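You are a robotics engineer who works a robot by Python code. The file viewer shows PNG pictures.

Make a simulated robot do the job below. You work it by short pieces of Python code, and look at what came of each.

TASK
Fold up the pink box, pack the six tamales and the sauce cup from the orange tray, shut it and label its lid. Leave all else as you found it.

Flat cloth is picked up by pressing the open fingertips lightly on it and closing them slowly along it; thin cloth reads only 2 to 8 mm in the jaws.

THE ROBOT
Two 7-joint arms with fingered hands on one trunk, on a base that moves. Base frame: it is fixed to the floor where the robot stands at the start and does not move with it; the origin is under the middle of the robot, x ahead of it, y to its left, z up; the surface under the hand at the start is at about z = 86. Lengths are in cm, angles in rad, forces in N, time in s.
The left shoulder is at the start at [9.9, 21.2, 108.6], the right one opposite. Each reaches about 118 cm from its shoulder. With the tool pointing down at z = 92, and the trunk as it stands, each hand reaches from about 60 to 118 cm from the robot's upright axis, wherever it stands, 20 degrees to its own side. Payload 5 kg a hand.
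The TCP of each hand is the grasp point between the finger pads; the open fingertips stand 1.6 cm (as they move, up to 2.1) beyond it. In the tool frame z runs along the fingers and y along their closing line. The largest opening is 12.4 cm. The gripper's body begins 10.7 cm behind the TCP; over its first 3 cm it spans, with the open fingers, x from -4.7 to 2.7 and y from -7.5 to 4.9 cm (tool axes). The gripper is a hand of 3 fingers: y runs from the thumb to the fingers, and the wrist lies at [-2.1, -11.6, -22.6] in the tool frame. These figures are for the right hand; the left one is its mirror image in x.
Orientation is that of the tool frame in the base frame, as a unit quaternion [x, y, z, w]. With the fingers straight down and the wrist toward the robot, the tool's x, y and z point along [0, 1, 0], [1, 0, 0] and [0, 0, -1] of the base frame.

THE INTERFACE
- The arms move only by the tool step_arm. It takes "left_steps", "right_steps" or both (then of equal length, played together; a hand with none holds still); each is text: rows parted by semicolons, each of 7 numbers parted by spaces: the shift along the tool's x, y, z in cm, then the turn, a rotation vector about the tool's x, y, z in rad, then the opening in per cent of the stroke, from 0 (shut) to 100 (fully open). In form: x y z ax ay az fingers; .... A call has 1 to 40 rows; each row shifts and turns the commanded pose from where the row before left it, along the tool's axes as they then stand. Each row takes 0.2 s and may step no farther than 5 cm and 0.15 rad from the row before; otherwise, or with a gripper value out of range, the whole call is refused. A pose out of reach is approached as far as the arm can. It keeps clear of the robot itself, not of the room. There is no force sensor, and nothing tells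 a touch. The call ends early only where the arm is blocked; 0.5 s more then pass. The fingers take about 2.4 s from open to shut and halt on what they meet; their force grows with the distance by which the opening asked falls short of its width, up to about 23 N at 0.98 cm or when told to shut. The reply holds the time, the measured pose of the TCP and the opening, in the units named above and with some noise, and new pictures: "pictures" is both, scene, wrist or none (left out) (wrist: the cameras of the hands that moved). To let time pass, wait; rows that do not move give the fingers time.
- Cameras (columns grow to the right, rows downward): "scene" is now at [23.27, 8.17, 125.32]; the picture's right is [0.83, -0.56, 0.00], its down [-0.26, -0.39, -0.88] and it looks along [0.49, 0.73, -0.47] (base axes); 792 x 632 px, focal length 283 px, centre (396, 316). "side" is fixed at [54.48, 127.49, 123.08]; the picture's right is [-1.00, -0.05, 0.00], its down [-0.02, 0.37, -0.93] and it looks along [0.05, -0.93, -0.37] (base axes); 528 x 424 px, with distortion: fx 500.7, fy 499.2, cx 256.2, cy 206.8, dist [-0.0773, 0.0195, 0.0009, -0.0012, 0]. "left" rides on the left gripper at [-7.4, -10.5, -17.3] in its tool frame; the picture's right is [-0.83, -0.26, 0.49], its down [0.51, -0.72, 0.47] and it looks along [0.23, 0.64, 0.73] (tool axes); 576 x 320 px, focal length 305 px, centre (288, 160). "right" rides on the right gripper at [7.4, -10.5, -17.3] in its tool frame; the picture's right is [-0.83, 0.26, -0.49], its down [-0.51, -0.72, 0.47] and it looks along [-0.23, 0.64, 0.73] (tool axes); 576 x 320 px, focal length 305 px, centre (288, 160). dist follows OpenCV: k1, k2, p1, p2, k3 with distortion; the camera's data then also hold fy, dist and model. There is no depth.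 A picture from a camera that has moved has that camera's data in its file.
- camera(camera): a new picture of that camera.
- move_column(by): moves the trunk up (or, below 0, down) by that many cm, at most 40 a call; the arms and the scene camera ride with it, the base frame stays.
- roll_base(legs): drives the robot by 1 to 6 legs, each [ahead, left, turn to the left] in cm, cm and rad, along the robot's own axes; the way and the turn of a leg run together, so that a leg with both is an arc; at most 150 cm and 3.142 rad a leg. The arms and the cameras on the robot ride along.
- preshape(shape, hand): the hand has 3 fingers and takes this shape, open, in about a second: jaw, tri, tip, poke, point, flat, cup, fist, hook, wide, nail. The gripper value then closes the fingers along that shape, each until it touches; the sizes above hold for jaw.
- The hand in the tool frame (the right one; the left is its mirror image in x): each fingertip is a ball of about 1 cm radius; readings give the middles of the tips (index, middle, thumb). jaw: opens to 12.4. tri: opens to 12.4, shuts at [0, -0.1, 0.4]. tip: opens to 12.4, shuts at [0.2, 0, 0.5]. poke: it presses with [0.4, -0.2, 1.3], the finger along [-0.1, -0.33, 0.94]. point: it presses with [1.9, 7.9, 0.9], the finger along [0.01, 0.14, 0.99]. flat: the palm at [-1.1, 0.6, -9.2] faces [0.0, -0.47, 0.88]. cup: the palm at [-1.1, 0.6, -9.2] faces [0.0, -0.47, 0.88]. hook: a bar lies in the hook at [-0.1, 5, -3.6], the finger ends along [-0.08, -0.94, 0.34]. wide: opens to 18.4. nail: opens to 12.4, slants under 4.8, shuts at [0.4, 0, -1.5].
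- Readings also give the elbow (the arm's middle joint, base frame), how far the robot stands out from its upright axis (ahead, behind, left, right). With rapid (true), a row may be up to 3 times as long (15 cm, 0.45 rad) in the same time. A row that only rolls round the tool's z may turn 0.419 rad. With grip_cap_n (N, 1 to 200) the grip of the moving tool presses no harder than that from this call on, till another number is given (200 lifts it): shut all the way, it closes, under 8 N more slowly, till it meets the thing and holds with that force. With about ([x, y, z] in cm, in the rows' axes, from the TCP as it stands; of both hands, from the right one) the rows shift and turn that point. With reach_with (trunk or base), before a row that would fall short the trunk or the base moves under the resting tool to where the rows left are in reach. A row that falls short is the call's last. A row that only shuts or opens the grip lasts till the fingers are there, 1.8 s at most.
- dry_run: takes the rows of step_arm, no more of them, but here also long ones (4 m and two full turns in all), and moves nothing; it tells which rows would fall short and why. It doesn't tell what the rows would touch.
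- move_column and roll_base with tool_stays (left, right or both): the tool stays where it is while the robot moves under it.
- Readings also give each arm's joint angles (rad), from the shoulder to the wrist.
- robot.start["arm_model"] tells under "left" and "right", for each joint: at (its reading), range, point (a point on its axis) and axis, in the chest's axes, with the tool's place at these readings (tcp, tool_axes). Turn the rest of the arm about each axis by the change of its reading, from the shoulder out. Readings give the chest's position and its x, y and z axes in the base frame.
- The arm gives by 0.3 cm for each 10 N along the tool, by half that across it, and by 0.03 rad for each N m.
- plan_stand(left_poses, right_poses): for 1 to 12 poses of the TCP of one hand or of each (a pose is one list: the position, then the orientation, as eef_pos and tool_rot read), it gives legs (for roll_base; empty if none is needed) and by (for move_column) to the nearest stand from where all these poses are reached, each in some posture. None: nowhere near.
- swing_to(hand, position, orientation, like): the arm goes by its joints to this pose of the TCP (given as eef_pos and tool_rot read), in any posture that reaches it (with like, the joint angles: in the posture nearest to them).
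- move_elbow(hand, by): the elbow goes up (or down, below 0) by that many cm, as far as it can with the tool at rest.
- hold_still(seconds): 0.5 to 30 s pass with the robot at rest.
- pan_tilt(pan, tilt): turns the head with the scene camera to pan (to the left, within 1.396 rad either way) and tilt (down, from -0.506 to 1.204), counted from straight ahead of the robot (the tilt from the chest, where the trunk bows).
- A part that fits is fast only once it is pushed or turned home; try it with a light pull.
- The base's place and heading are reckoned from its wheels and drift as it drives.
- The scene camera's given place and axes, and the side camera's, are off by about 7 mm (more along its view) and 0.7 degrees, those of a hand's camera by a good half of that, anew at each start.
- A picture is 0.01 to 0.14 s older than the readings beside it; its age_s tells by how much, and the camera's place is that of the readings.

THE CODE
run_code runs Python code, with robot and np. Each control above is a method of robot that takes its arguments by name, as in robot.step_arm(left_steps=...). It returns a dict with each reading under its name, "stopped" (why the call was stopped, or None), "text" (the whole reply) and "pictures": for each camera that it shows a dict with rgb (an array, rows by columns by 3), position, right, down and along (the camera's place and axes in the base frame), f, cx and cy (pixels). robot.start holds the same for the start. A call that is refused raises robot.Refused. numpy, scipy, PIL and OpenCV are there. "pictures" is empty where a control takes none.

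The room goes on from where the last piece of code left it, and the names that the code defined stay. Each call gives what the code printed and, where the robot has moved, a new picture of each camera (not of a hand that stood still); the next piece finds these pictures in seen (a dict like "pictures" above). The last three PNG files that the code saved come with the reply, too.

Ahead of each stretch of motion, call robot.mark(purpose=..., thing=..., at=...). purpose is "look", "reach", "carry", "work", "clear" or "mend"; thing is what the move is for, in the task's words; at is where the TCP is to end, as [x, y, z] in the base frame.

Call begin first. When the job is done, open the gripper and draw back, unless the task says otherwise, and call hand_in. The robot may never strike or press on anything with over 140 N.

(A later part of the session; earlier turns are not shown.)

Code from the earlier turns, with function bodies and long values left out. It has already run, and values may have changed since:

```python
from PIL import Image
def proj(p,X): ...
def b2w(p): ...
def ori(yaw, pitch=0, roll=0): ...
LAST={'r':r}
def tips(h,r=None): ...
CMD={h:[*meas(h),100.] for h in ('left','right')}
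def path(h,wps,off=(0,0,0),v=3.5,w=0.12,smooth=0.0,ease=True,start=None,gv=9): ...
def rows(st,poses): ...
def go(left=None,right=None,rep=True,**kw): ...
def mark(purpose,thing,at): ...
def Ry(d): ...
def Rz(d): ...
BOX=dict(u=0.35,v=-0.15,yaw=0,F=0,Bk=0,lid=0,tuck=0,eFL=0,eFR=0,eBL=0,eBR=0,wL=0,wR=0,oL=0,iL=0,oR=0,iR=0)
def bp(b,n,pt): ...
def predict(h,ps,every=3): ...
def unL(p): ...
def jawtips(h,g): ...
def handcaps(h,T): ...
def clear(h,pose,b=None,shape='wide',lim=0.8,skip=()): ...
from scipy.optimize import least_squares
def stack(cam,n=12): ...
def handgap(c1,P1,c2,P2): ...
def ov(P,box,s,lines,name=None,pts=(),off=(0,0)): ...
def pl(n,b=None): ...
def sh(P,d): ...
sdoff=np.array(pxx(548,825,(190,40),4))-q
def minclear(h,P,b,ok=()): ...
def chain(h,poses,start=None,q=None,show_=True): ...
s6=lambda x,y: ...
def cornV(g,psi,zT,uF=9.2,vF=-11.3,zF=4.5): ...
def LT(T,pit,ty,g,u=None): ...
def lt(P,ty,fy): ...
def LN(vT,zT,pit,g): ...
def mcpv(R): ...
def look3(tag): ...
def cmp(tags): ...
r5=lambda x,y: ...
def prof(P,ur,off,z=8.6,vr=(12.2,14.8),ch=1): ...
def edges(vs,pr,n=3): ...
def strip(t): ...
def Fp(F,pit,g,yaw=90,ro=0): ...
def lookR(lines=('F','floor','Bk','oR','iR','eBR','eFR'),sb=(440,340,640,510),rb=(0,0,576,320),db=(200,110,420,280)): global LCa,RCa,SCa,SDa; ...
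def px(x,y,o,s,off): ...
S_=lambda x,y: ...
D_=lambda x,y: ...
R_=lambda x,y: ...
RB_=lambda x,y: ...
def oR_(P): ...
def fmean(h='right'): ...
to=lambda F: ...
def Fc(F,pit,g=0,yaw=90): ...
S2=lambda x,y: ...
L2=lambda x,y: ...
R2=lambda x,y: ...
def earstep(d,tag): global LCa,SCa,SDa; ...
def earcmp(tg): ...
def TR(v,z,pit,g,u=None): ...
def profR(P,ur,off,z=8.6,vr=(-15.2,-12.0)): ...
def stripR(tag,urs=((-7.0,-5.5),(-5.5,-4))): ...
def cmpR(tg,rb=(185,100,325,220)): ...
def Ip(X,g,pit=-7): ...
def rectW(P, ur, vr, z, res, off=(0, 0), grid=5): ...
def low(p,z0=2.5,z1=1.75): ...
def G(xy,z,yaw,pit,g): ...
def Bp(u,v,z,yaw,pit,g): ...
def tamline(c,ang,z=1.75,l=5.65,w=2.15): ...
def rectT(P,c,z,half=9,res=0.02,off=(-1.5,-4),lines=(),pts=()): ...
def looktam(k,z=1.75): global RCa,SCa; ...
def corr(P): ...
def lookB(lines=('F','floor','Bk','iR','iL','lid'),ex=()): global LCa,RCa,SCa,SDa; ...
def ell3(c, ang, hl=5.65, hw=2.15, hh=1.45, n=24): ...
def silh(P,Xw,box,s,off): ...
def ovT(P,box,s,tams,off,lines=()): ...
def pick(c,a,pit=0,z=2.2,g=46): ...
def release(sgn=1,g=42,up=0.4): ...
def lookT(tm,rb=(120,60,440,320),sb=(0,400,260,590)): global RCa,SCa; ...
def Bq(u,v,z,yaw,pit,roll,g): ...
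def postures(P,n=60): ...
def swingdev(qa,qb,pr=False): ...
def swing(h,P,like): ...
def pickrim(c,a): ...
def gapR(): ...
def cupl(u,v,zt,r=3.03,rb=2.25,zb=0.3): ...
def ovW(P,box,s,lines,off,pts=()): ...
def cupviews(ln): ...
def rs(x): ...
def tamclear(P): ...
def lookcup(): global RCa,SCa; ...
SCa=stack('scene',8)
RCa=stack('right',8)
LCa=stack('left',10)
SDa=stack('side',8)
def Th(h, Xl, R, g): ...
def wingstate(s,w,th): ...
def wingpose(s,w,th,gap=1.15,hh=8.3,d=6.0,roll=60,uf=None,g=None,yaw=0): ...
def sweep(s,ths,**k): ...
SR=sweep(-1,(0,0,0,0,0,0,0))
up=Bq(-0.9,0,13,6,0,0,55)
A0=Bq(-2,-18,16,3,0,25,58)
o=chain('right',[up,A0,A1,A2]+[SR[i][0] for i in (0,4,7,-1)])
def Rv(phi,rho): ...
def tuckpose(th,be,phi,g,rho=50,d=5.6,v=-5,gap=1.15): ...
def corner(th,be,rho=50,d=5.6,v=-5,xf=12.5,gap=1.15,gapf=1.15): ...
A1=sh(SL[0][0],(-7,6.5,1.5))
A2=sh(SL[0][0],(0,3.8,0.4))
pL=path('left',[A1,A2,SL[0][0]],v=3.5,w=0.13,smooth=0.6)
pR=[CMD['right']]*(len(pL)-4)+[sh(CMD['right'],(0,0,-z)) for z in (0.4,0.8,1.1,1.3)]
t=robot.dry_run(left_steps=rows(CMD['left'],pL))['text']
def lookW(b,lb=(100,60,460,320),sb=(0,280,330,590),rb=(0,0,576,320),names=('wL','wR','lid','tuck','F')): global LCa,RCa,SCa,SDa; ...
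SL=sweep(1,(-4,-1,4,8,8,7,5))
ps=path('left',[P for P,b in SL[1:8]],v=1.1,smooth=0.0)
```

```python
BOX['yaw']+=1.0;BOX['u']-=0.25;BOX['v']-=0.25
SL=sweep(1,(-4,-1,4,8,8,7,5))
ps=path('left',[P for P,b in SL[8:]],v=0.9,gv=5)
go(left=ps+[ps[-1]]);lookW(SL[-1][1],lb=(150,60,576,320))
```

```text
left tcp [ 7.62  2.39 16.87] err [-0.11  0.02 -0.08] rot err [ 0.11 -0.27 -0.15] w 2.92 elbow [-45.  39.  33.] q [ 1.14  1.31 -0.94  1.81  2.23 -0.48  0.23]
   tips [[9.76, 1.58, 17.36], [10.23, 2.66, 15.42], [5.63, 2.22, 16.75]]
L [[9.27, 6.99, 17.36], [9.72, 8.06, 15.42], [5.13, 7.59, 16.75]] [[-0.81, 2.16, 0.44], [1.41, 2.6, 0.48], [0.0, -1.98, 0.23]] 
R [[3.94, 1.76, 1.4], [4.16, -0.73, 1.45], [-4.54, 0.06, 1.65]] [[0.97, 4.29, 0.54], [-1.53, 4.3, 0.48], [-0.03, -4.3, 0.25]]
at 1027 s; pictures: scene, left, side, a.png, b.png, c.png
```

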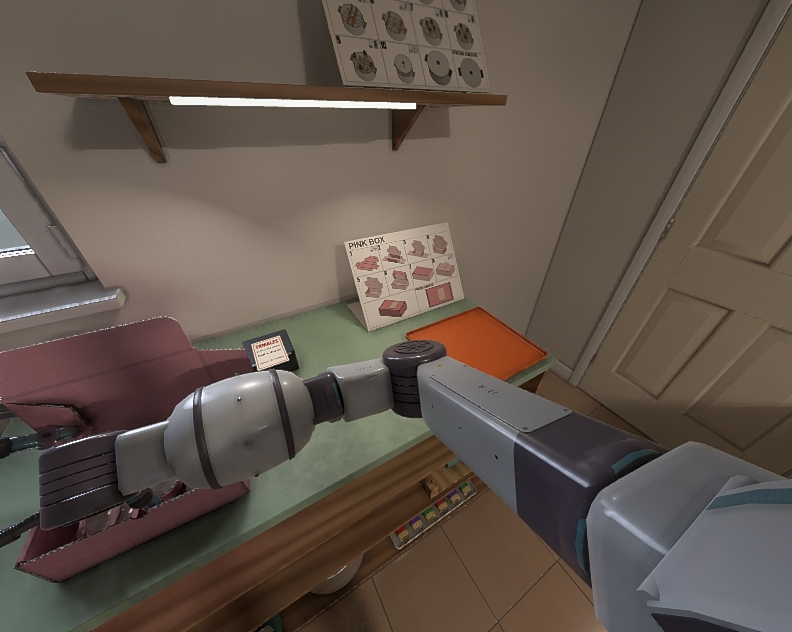

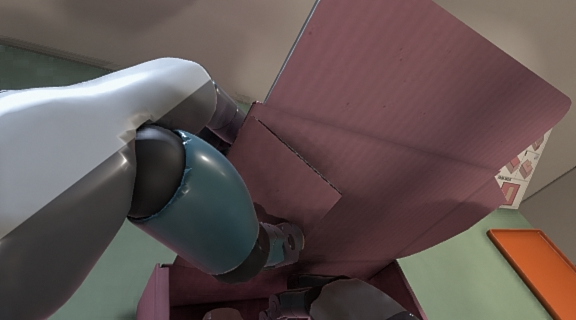

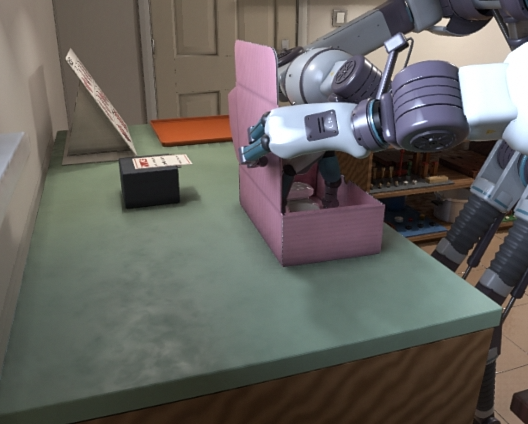

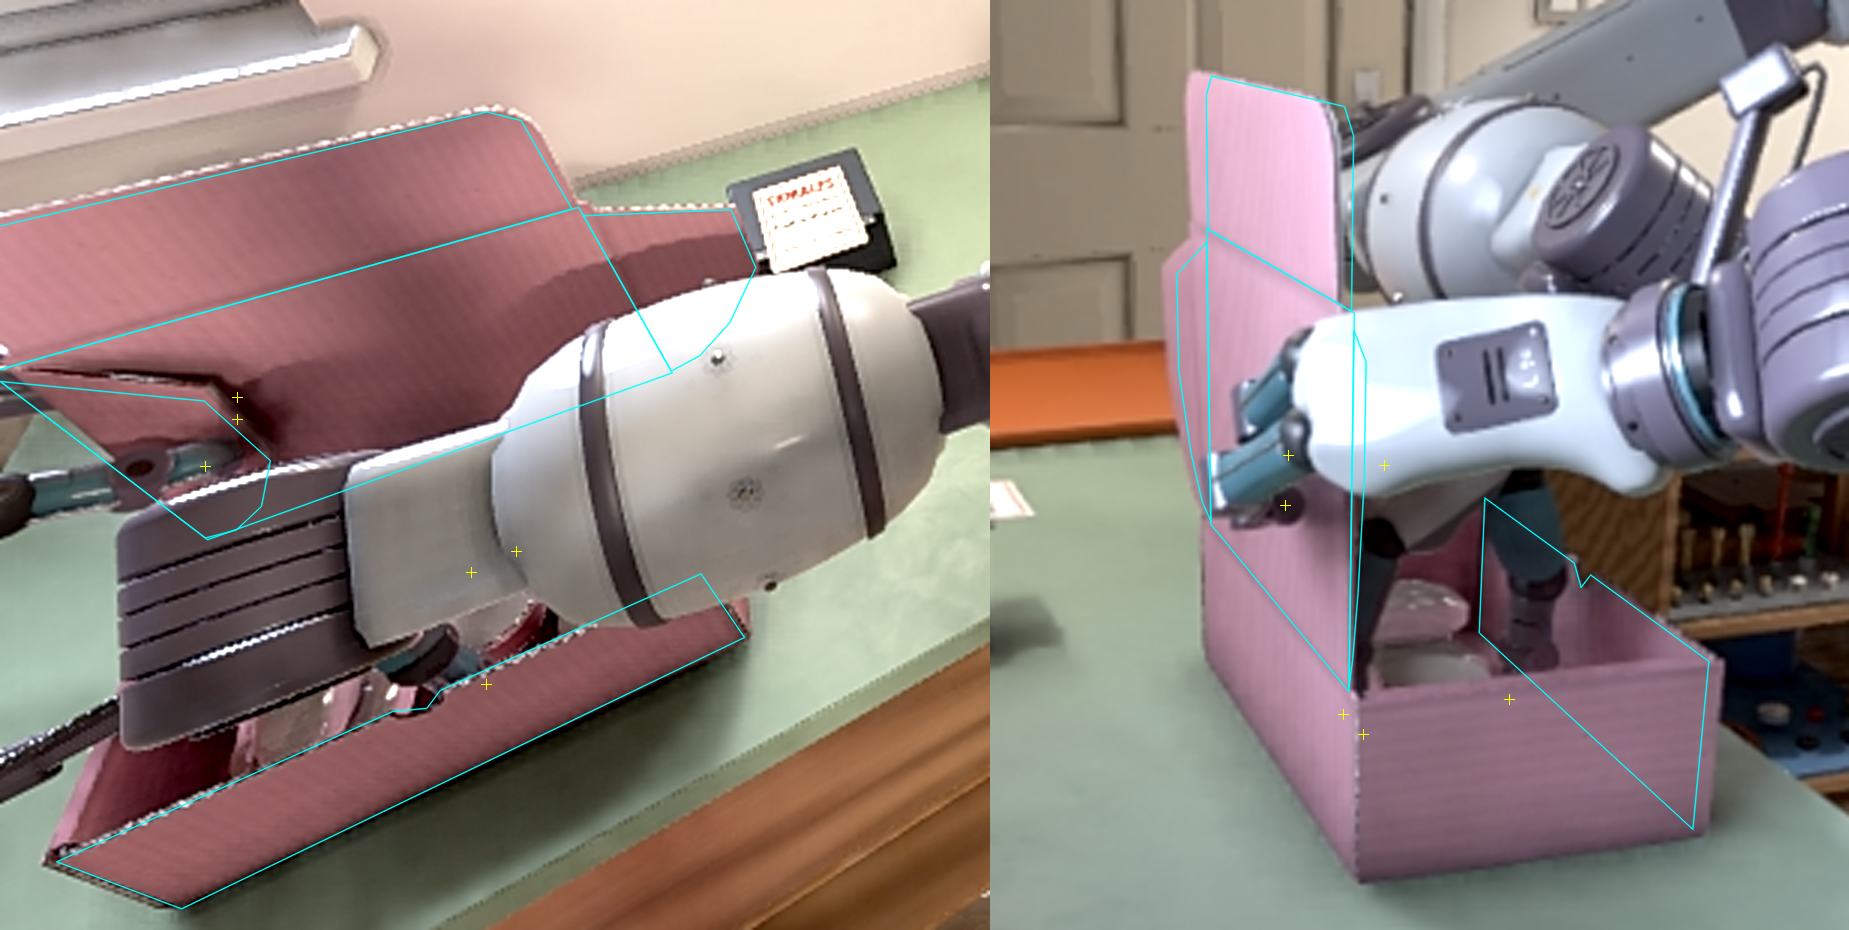

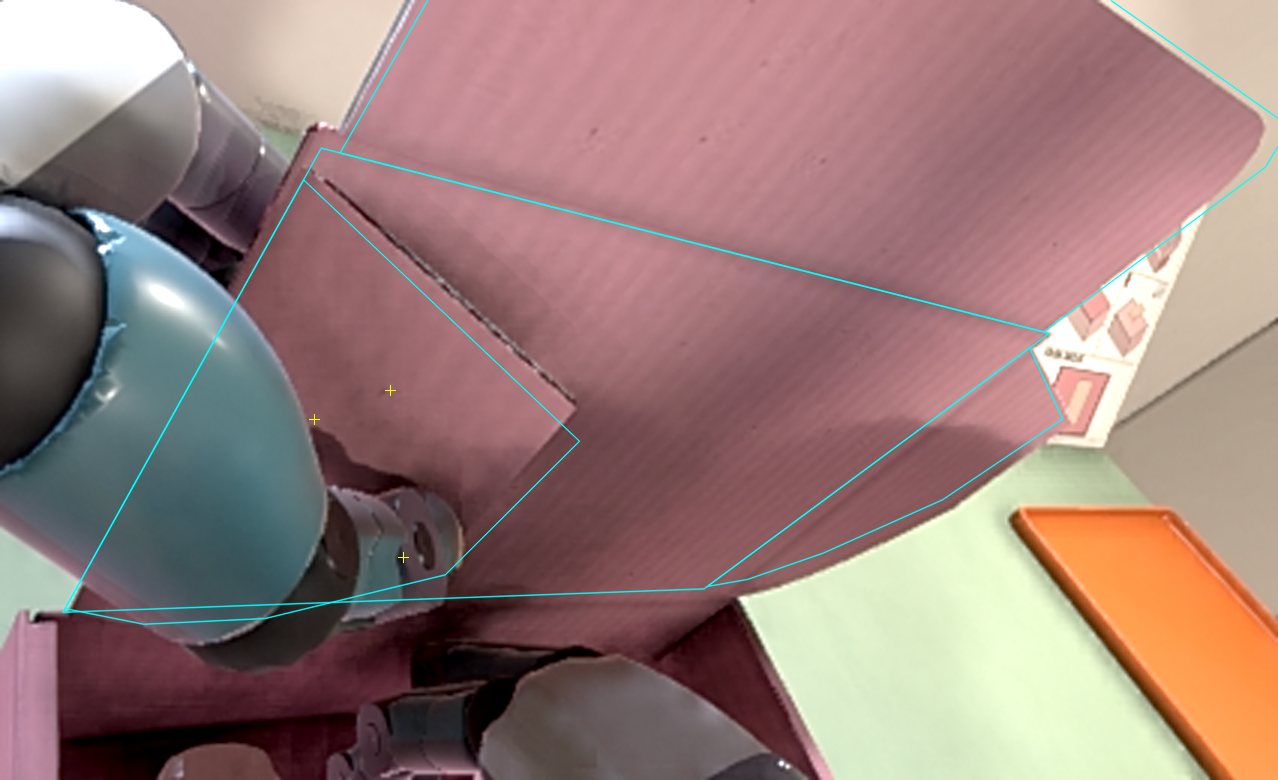

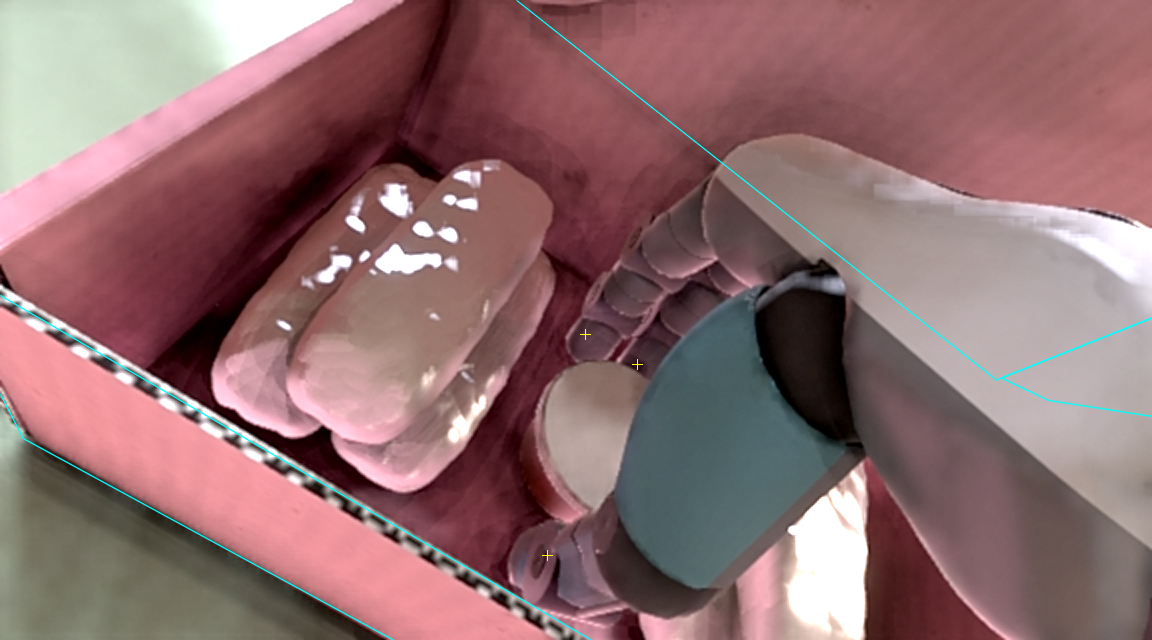

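```python
BOX['lid']=-2.5;BOX['wL']=160
def sweep2(s,th=-2.5):
    out=[wingpose(s,0,th,gap=2.9,g=58,d=6.6)]
    for w,d in zip((0,15,30,45,60,75,90),(6.7,6.6,6.35,6.1,5.85,5.65,5.6)): out.append(wingpose(s,w,th,g=58,d=d))
    uf=8.2+8.3*np.sin(np.radians(-th))+1.2
    for w,u_,d in ((105,uf+1.0,5.7),(120,uf+0.35,5.8),(135,uf+0.05,5.9),(148,uf,6),(158,uf,6)): out.append(wingpose(s,w,th,uf=u_,d=d))
    return out
SR=sweep2(-1)
P0=CMD['right'];u0=unL(P0[0]);print(u0)
wps=[sh(P0,(-0.2,0,2.0)),sh(P0,(-0.3,0,5)),Bq(-0.8,-0.5,11.6,5,0,2,56),Bq(-2,-10,14.5,3,0,20,58),sh(SR[0][0],(-12.5,-4.8,0.3)),sh(SR[0][0],(-6,-6.5,1)),sh(SR[0][0],(0,-3.8,0.4)),SR[0][0]]
pR=path('right',wps,v=3.3,w=0.125,smooth=0.5)
LC_=handcaps('left',np.array(LAST['r']['left_fingertips']))
print(len(pR));print([(minclear('right',P,BOX,ok=('th2-f','th2-t','f0-fl','f1-fl','f0-ta','f1-ta')),tamclear(P),handgap(LC_,CMD['left'],handcaps('right',jawtips('right',P[2])),P)[0]) for P in pR])
predict('right',pR,4);print(robot.dry_run(right_steps=rows(CMD['right'],pR))['text'])
```

```text
[-0.4   0.36  1.7 ]
19
[((0.08, 'f1-Bk'), np.float64(1.1), 5.09), ((0.24, 'f1-lid'), np.float64(2.11), 4.38), ((0.47, 'f1-lid'), np.float64(4.36), 4.3), ((0.69, 'f1-lid'), np.float64(5.55), 5.22), ((1.03, 'f1-lid'), np.float64(5.54), 8.14), ((1.42, 'f1-lid'), np.float64(5.95), 11.45), ((1.6, 'f1-lid'), np.float64(7.09), 14.42), ((0.97, 'f1-wR'), np.float64(8.48), 16.88), ((0.01, 'f1-wR'), 9, 19.31), ((-0.84, 'f0-wR'), 9, 21.61), ((-0.2, 'f0-wR'), 9, 24.0), ((0.69, 'f0-wR'), 9, 26.46), ((2.43, 'f0-wR'), 9, 28.44), ((4, None), 9, 29.53), ((4, None), 9, 30.16), ((3.05, 'th2-wR'), 9, 29.08), ((2.2, 'th2-wR'), 9, 27.3), ((1.7, 'th2-wR'), 9, 25.33), ((1.31, 'th1-wR'), 9, 24.22)]
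0 [-0.1 -5.   2.8] [ 1.51  0.14 -1.47  1.79  0.49 -1.63  1.45] e 0.00 m 0.38 bulb,elb,wr [-11. -22.  24.] [-14. -52.  22.] [-11.  -8.  25.]
4 [-0.8 -8.9 12.5] [ 1.55  0.26 -1.32  1.98  0.59 -1.66  1.47] e 0.00 m 0.35 bulb,elb,wr [-11. -28.  31.] [-14. -58.  24.] [-12. -15.  35.]
8 [  0.2 -20.1  15.4] [ 1.34  0.65 -1.09  2.18  0.66 -1.23  1.52] e 0.00 m 0.33 bulb,elb,wr [-14. -48.  29.] [-24. -75.  20.] [-11. -35.  33.]
12 [  4.8 -29.7  17.2] [ 1.14  0.91 -0.92  2.09  0.91 -0.6   1.46] e 0.00 m 0.42 bulb,elb,wr [-15. -62.  24.] [-34. -85.  20.] [ -7. -50.  27.]
16 [ 15.9 -28.1  17.2] [ 1.29  0.76 -0.99  1.79  1.11 -0.58  1.24] e 0.00 m 0.72 bulb,elb,wr [ -5. -59.  24.] [-27. -79.  21.] [  4. -49.  27.]
18 [ 16.4 -25.   16.8] [ 1.29  0.7  -0.99  1.77  1.04 -0.6   1.29] e 0.00 m 0.74 bulb,elb,wr [ -4. -56.  24.] [-26. -77.  20.] [  5. -45.  26.]
every row is in reach
right fingertips at the last pose, as now bent (base frame): [[76.7, 31.8, 103.5], [77.0, 30.7, 101.4], [68.6, 28.5, 102.8]]
at 1027 s; pictures: scene, side
```

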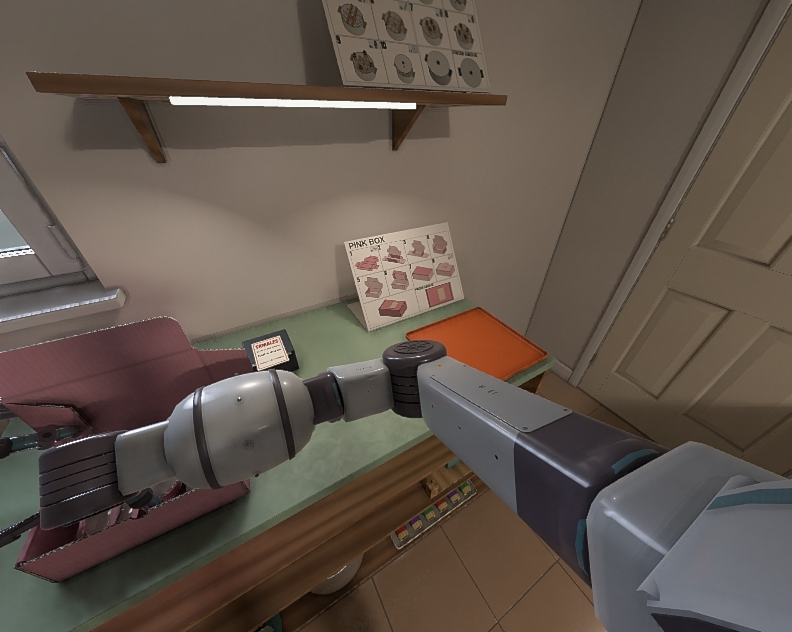

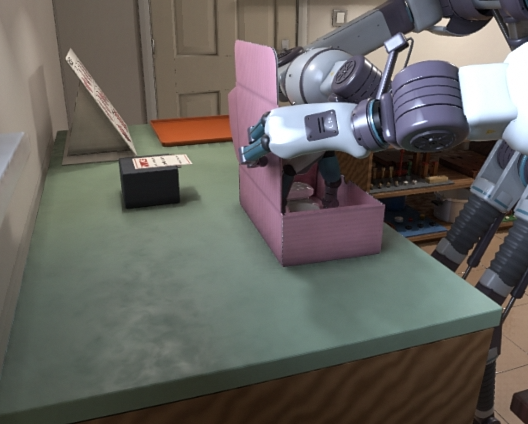

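```python
wps=[sh(P0,(-0.3,0,2.0)),sh(P0,(-0.35,0,5)),Bq(-1.0,-0.5,11.6,5,0,2,55),Bq(-2.6,-9,14.5,3,0,20,55),Bq(-2.2,-22,16.5,0,0,52,58),sh(SR[0][0],(-8,-6.3,0.8)),sh(SR[0][0],(0,-3.8,0.4)),SR[0][0]]
pR=path('right',wps,v=3.3,w=0.125,smooth=0.5)
pR=[[p,R,55 if unL(p)[1]>-12 else 58] for p,R,g in pR]
cl=[minclear('right',P,BOX,ok=('th2-f','th2-t','f0-fl','f1-fl','f0-ta','f1-ta')) for P in pR];print(cl)
t=robot.dry_run(right_steps=rows(CMD['right'],pR))['text'];print(t)
if 'every row' in t and min(c[0] for c in cl[3:])>0.6:
    mark('reach','right wing of the pink box',SR[0][0][0]);go(right=pR,grip_cap_n=200);lookW(BOX,lb=(150,60,576,320))
```

```text
[(0.12, 'f1-Bk'), (0.31, 'f1-lid'), (0.57, 'f1-lid'), (0.89, 'f1-lid'), (1.39, 'f1-lid'), (1.97, 'f1-lid'), (2.42, 'f1-lid'), (2.49, 'f1-wR'), (2.34, 'f1-wR'), (2.39, 'f0-wR'), (2.94, 'f0-wR'), (3.71, 'f0-wR'), (2.32, 'f0-wR'), (2.62, 'f0-wR'), (4, None), (4, None), (2.67, 'th2-wR'), (2.13, 'th2-wR'), (1.69, 'th2-wR'), (1.31, 'th1-wR')]
every row is in reach
right fingertips at the last pose, as now bent (base frame): [[76.7, 31.8, 103.5], [77.0, 30.7, 101.4], [68.6, 28.5, 102.8]]
right tcp [ 16.22 -25.12  17.08] err [-0.18 -0.16  0.26] rot err [0.13 0.11 0.08] w 7.0 elbow [-26. -77.  21.] q [ 1.32  0.71 -1.03  1.78  1.04 -0.58  1.31]
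   tips [[20.74, -24.26, 17.54], [20.81, -25.47, 15.48], [11.68, -24.84, 17.01]]
L [[9.2, 6.99, 17.6], [9.44, 8.2, 15.55], [5.11, 7.47, 16.86]] [[-0.86, 2.03, 0.41], [1.52, 2.26, 0.39], [0.0, -2.06, 0.36]] 
R [[20.46, -18.76, 17.54], [20.54, -19.97, 15.48], [11.41, -19.42, 17.01]] [[0.85, 4.51, 0.54], [-1.54, 4.6, 0.52], [0.05, -4.54, 0.25]]
at 1031 s; pictures: scene, right, left, side, a.png, b.png, c.png
```

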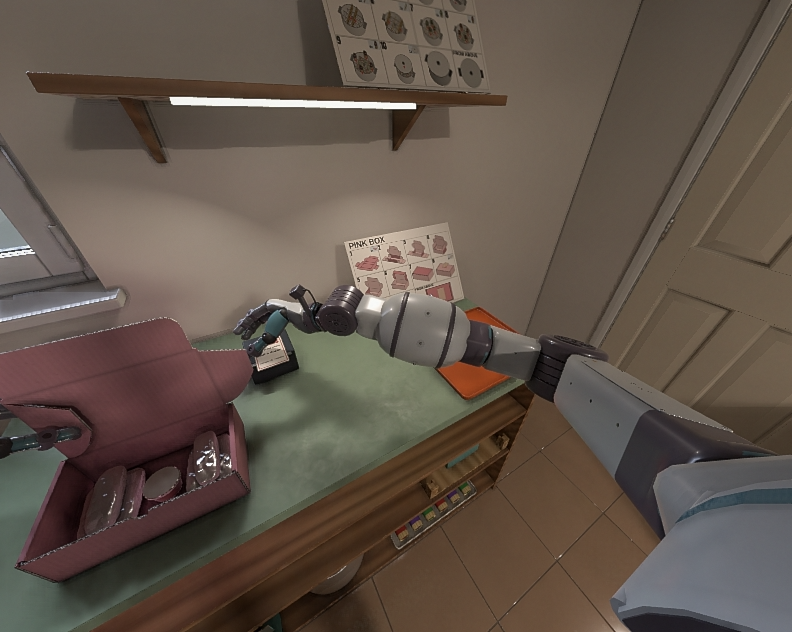

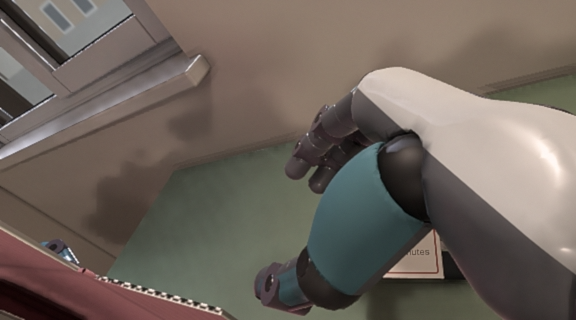

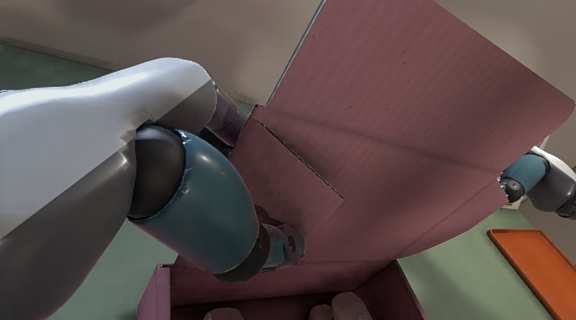

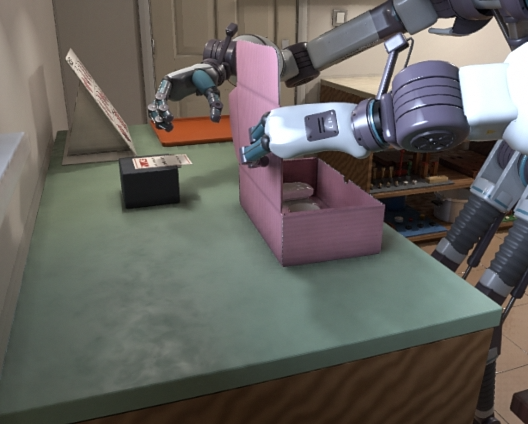

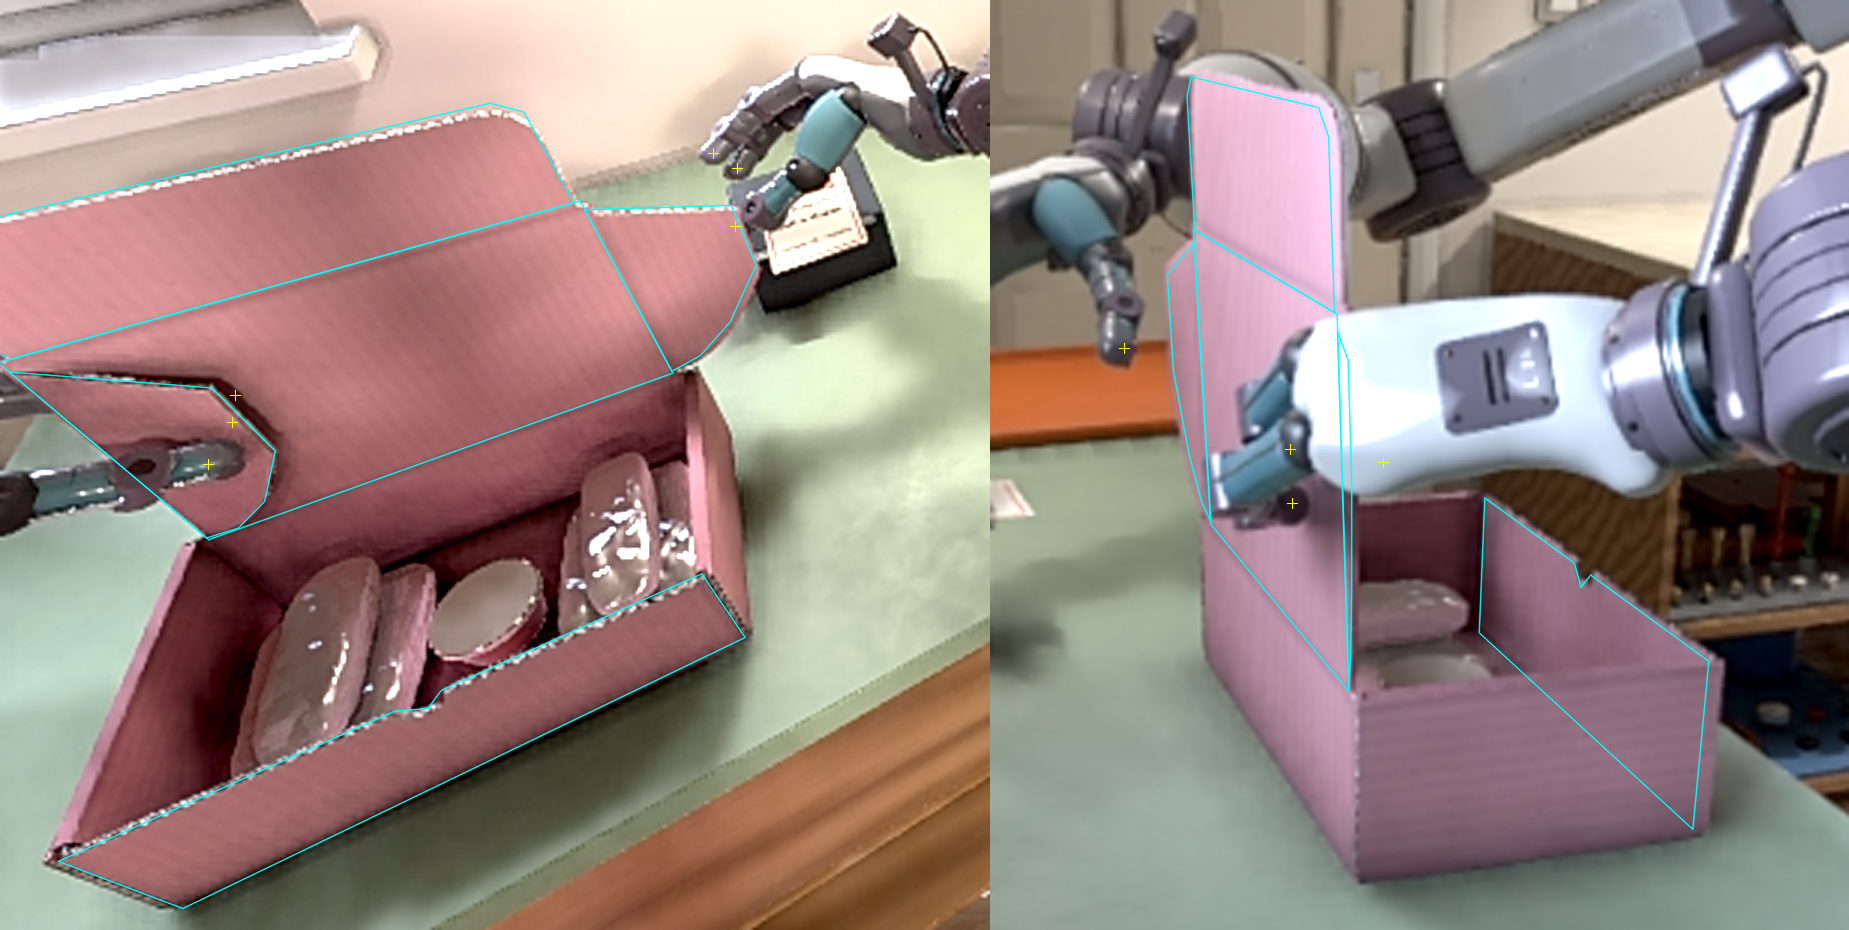

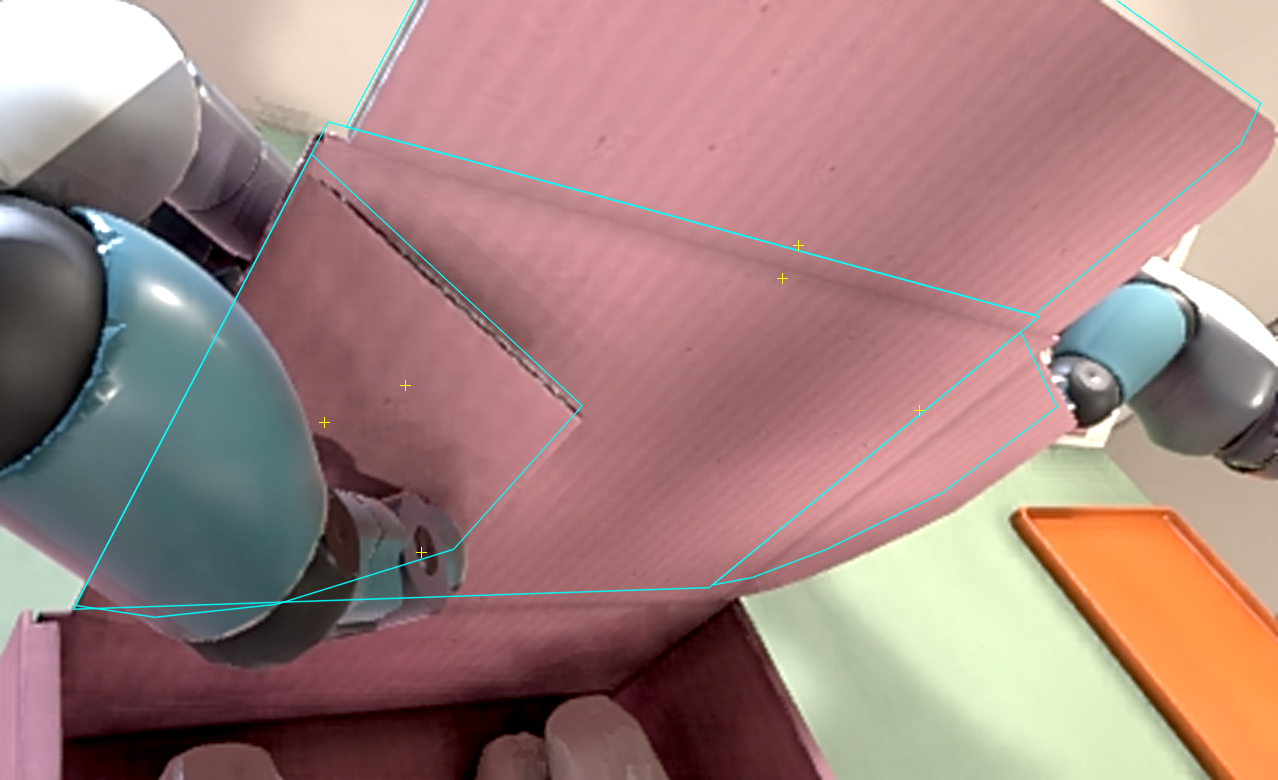

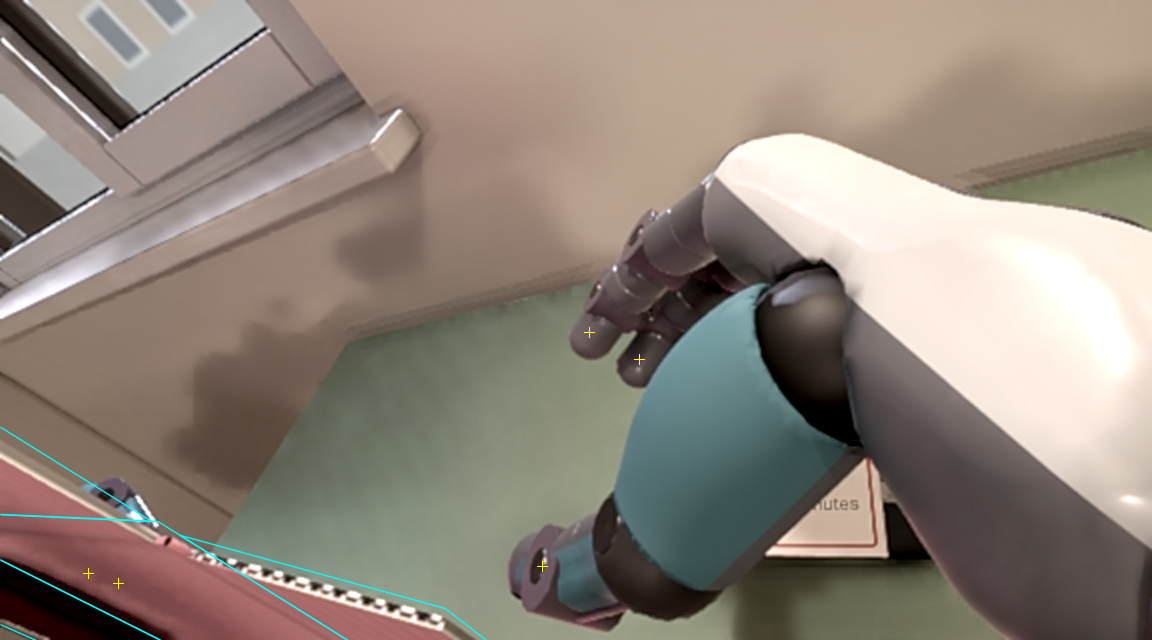

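```python
BOX['lid']=-1.5
SR=sweep2(-1,-1.0)
pR=path('right',[P for P,b in SR[1:5]],v=1.0)
PL0=list(CMD['left']);n=len(pR)
pL=[sh(PL0,(0,0,-0.8*min(1,(i+1)/n+0.25))) for i in range(n)]
mark('work','right wing of the pink box',SR[-1][0][0]);go(left=pL,right=pR);lookW(dict(BOX,wR=45),lb=(150,60,576,320))
```

```text
left tcp [ 7.83  2.29 16.04] err [ 0.11 -0.09 -0.11] rot err [ 0.11 -0.27 -0.15] w 2.69 elbow [-44.  39.  32.] q [ 1.13  1.3  -0.93  1.8   2.24 -0.48  0.21]
   tips [[9.98, 1.33, 16.47], [9.98, 2.63, 14.53], [5.34, 2.08, 15.9]]
right tcp [  9.85 -23.61  17.19] err [ 0.05 -0.19  0.18] rot err [0.13 0.11 0.08] w 7.13 elbow [-28. -79.  19.] q [ 1.23  0.74 -0.98  1.96  0.87 -0.64  1.48]
   tips [[14.37, -22.75, 17.65], [14.45, -23.96, 15.59], [5.11, -23.24, 17.03]]
L [[9.49, 6.73, 16.47], [9.48, 8.03, 14.53], [4.84, 7.44, 15.9]] [[-0.83, 2.16, 0.6], [1.5, 2.14, 0.45], [-0.01, -2.49, 0.27]] 
R [[14.08, -17.31, 17.65], [14.16, -18.52, 15.59], [4.83, -17.87, 17.03]] [[0.85, 4.51, 0.54], [-1.54, 4.6, 0.52], [0.02, -4.74, 0.38]]
at 1034 s; pictures: scene, right, left, side, a.png, b.png, c.png
```

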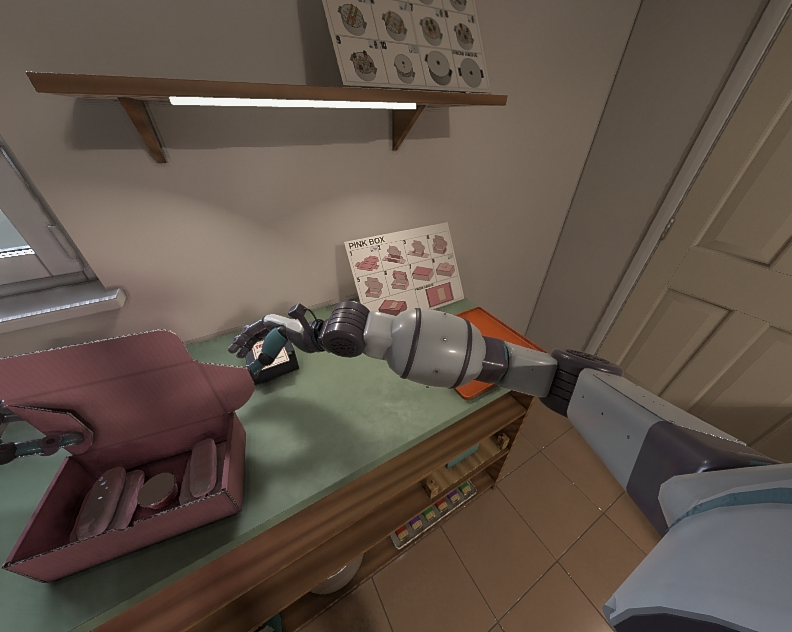

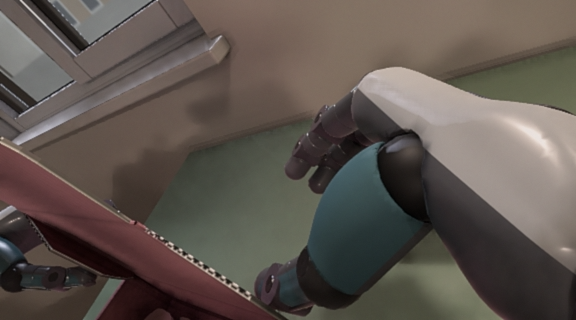

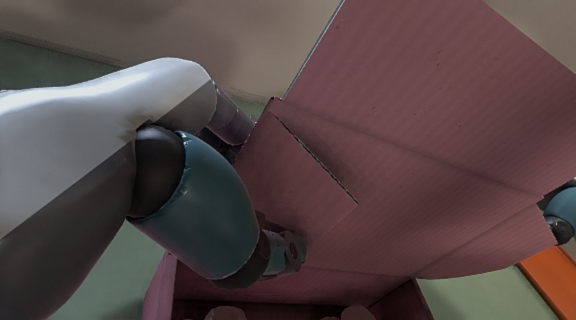

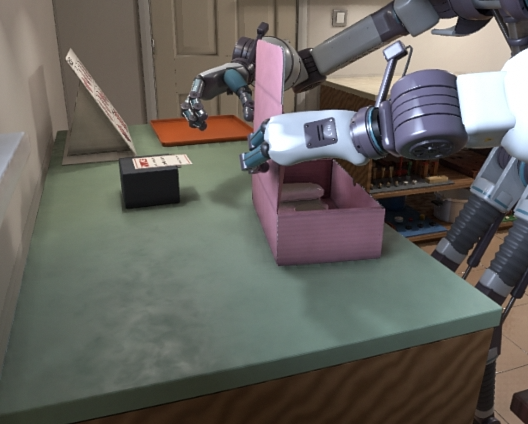

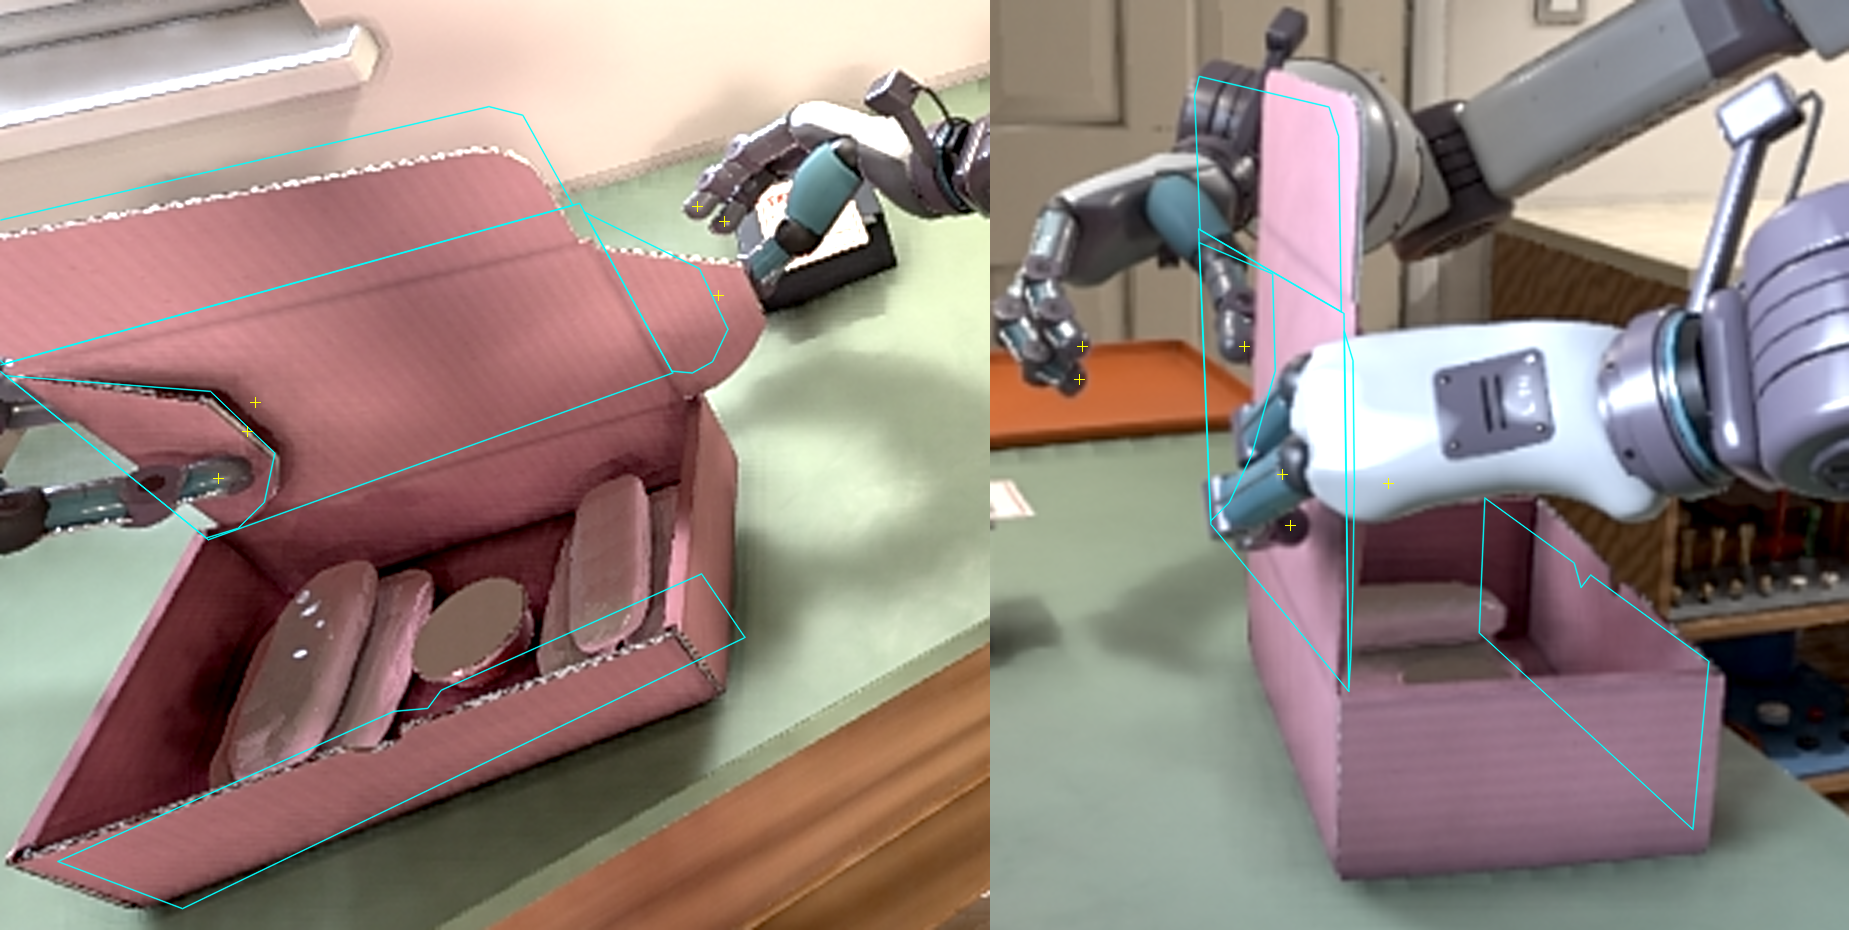

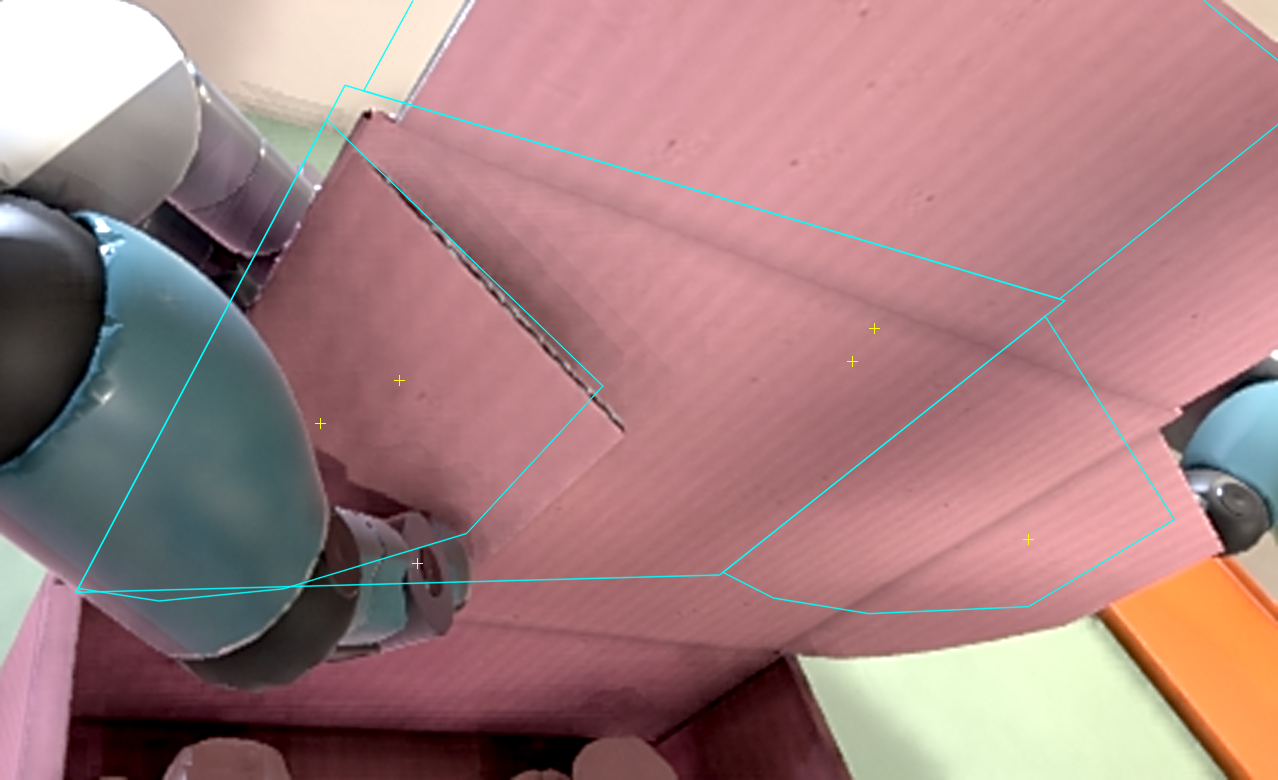

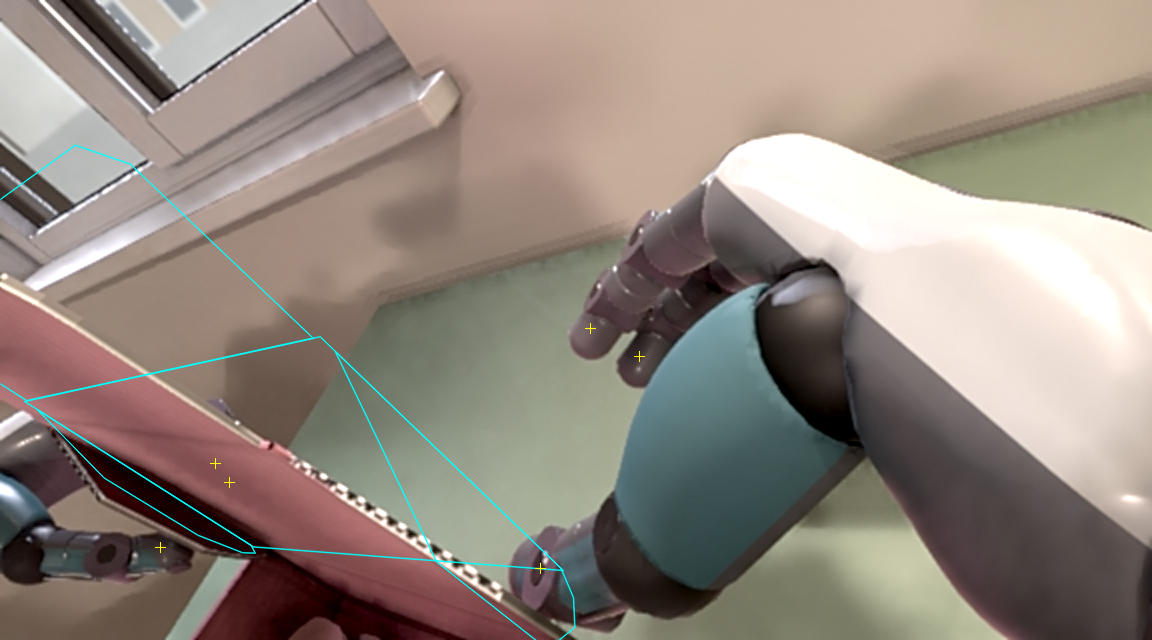

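```python
def refit(feats):
    # feats: (picture, scale, local point, previous px, present px)
    def W(b,X): return np.array([b['u'],b['v'],0])+Rz(b['yaw'])@np.array(X,float)
    def res(x):
        b=dict(BOX,u=x[0],v=x[1],yaw=x[2])
        return np.concatenate([proj(P,b2w(W(b,X)))-proj(P,b2w(W(BOX,X)))-(np.array(n)-np.array(p))/s for P,s,X,p,n in feats])
    s=least_squares(res,[BOX['u'],BOX['v'],BOX['yaw']]);print(s.x.round(2),s.fun.round(1));return s.x
x=refit([(SCa,3,(-8.2,13.6,8.4),(45,862),(8,860)),(SCa,3,(-8.2,-13.6,8.4),(703,574),(678,630)),(SCa,3,(-8.2,-13.8,0),(750,635),(722,690)),(SCa,3,(-8.2,13.8,0),(170,905),(138,907)),
 (SDa,3.58,(8.2,14,0),(1358,882),(1342,880)),(SDa,3.58,(-8.2,14,0),(1708,835),(1705,850)),(SDa,3.58,(8.2,-14,0),(1205,655),(1248,650)),(SDa,3.58,(-8.2,-13.6,8.4),(1483,493),(1538,503))])
BOX.update(u=x[0],v=x[1],yaw=x[2],lid=1.5,wR=8)
lookW(BOX,lb=(150,60,576,320))
```

```text
[-0.51 -4.76 -7.46] [ 0.2  1.  -1.6  0.1  1.1 -0.3 -0.  -0.6 -0.8 -0.5  0.6  0.4  0.4 -0.4 -0.8 -1.5]
L [[9.61, 7.39, 16.47], [9.45, 8.68, 14.53], [4.92, 7.53, 15.9]] [[-0.83, 2.16, 0.6], [1.5, 2.14, 0.45], [-0.01, -2.49, 0.27]] 
R [[17.09, -15.91, 17.65], [17.32, -17.1, 15.59], [7.98, -17.6, 17.03]] [[0.85, 4.51, 0.54], [-1.54, 4.6, 0.52], [0.02, -4.74, 0.38]]
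at 1034 s; pictures: a.png, b.png, c.png
```

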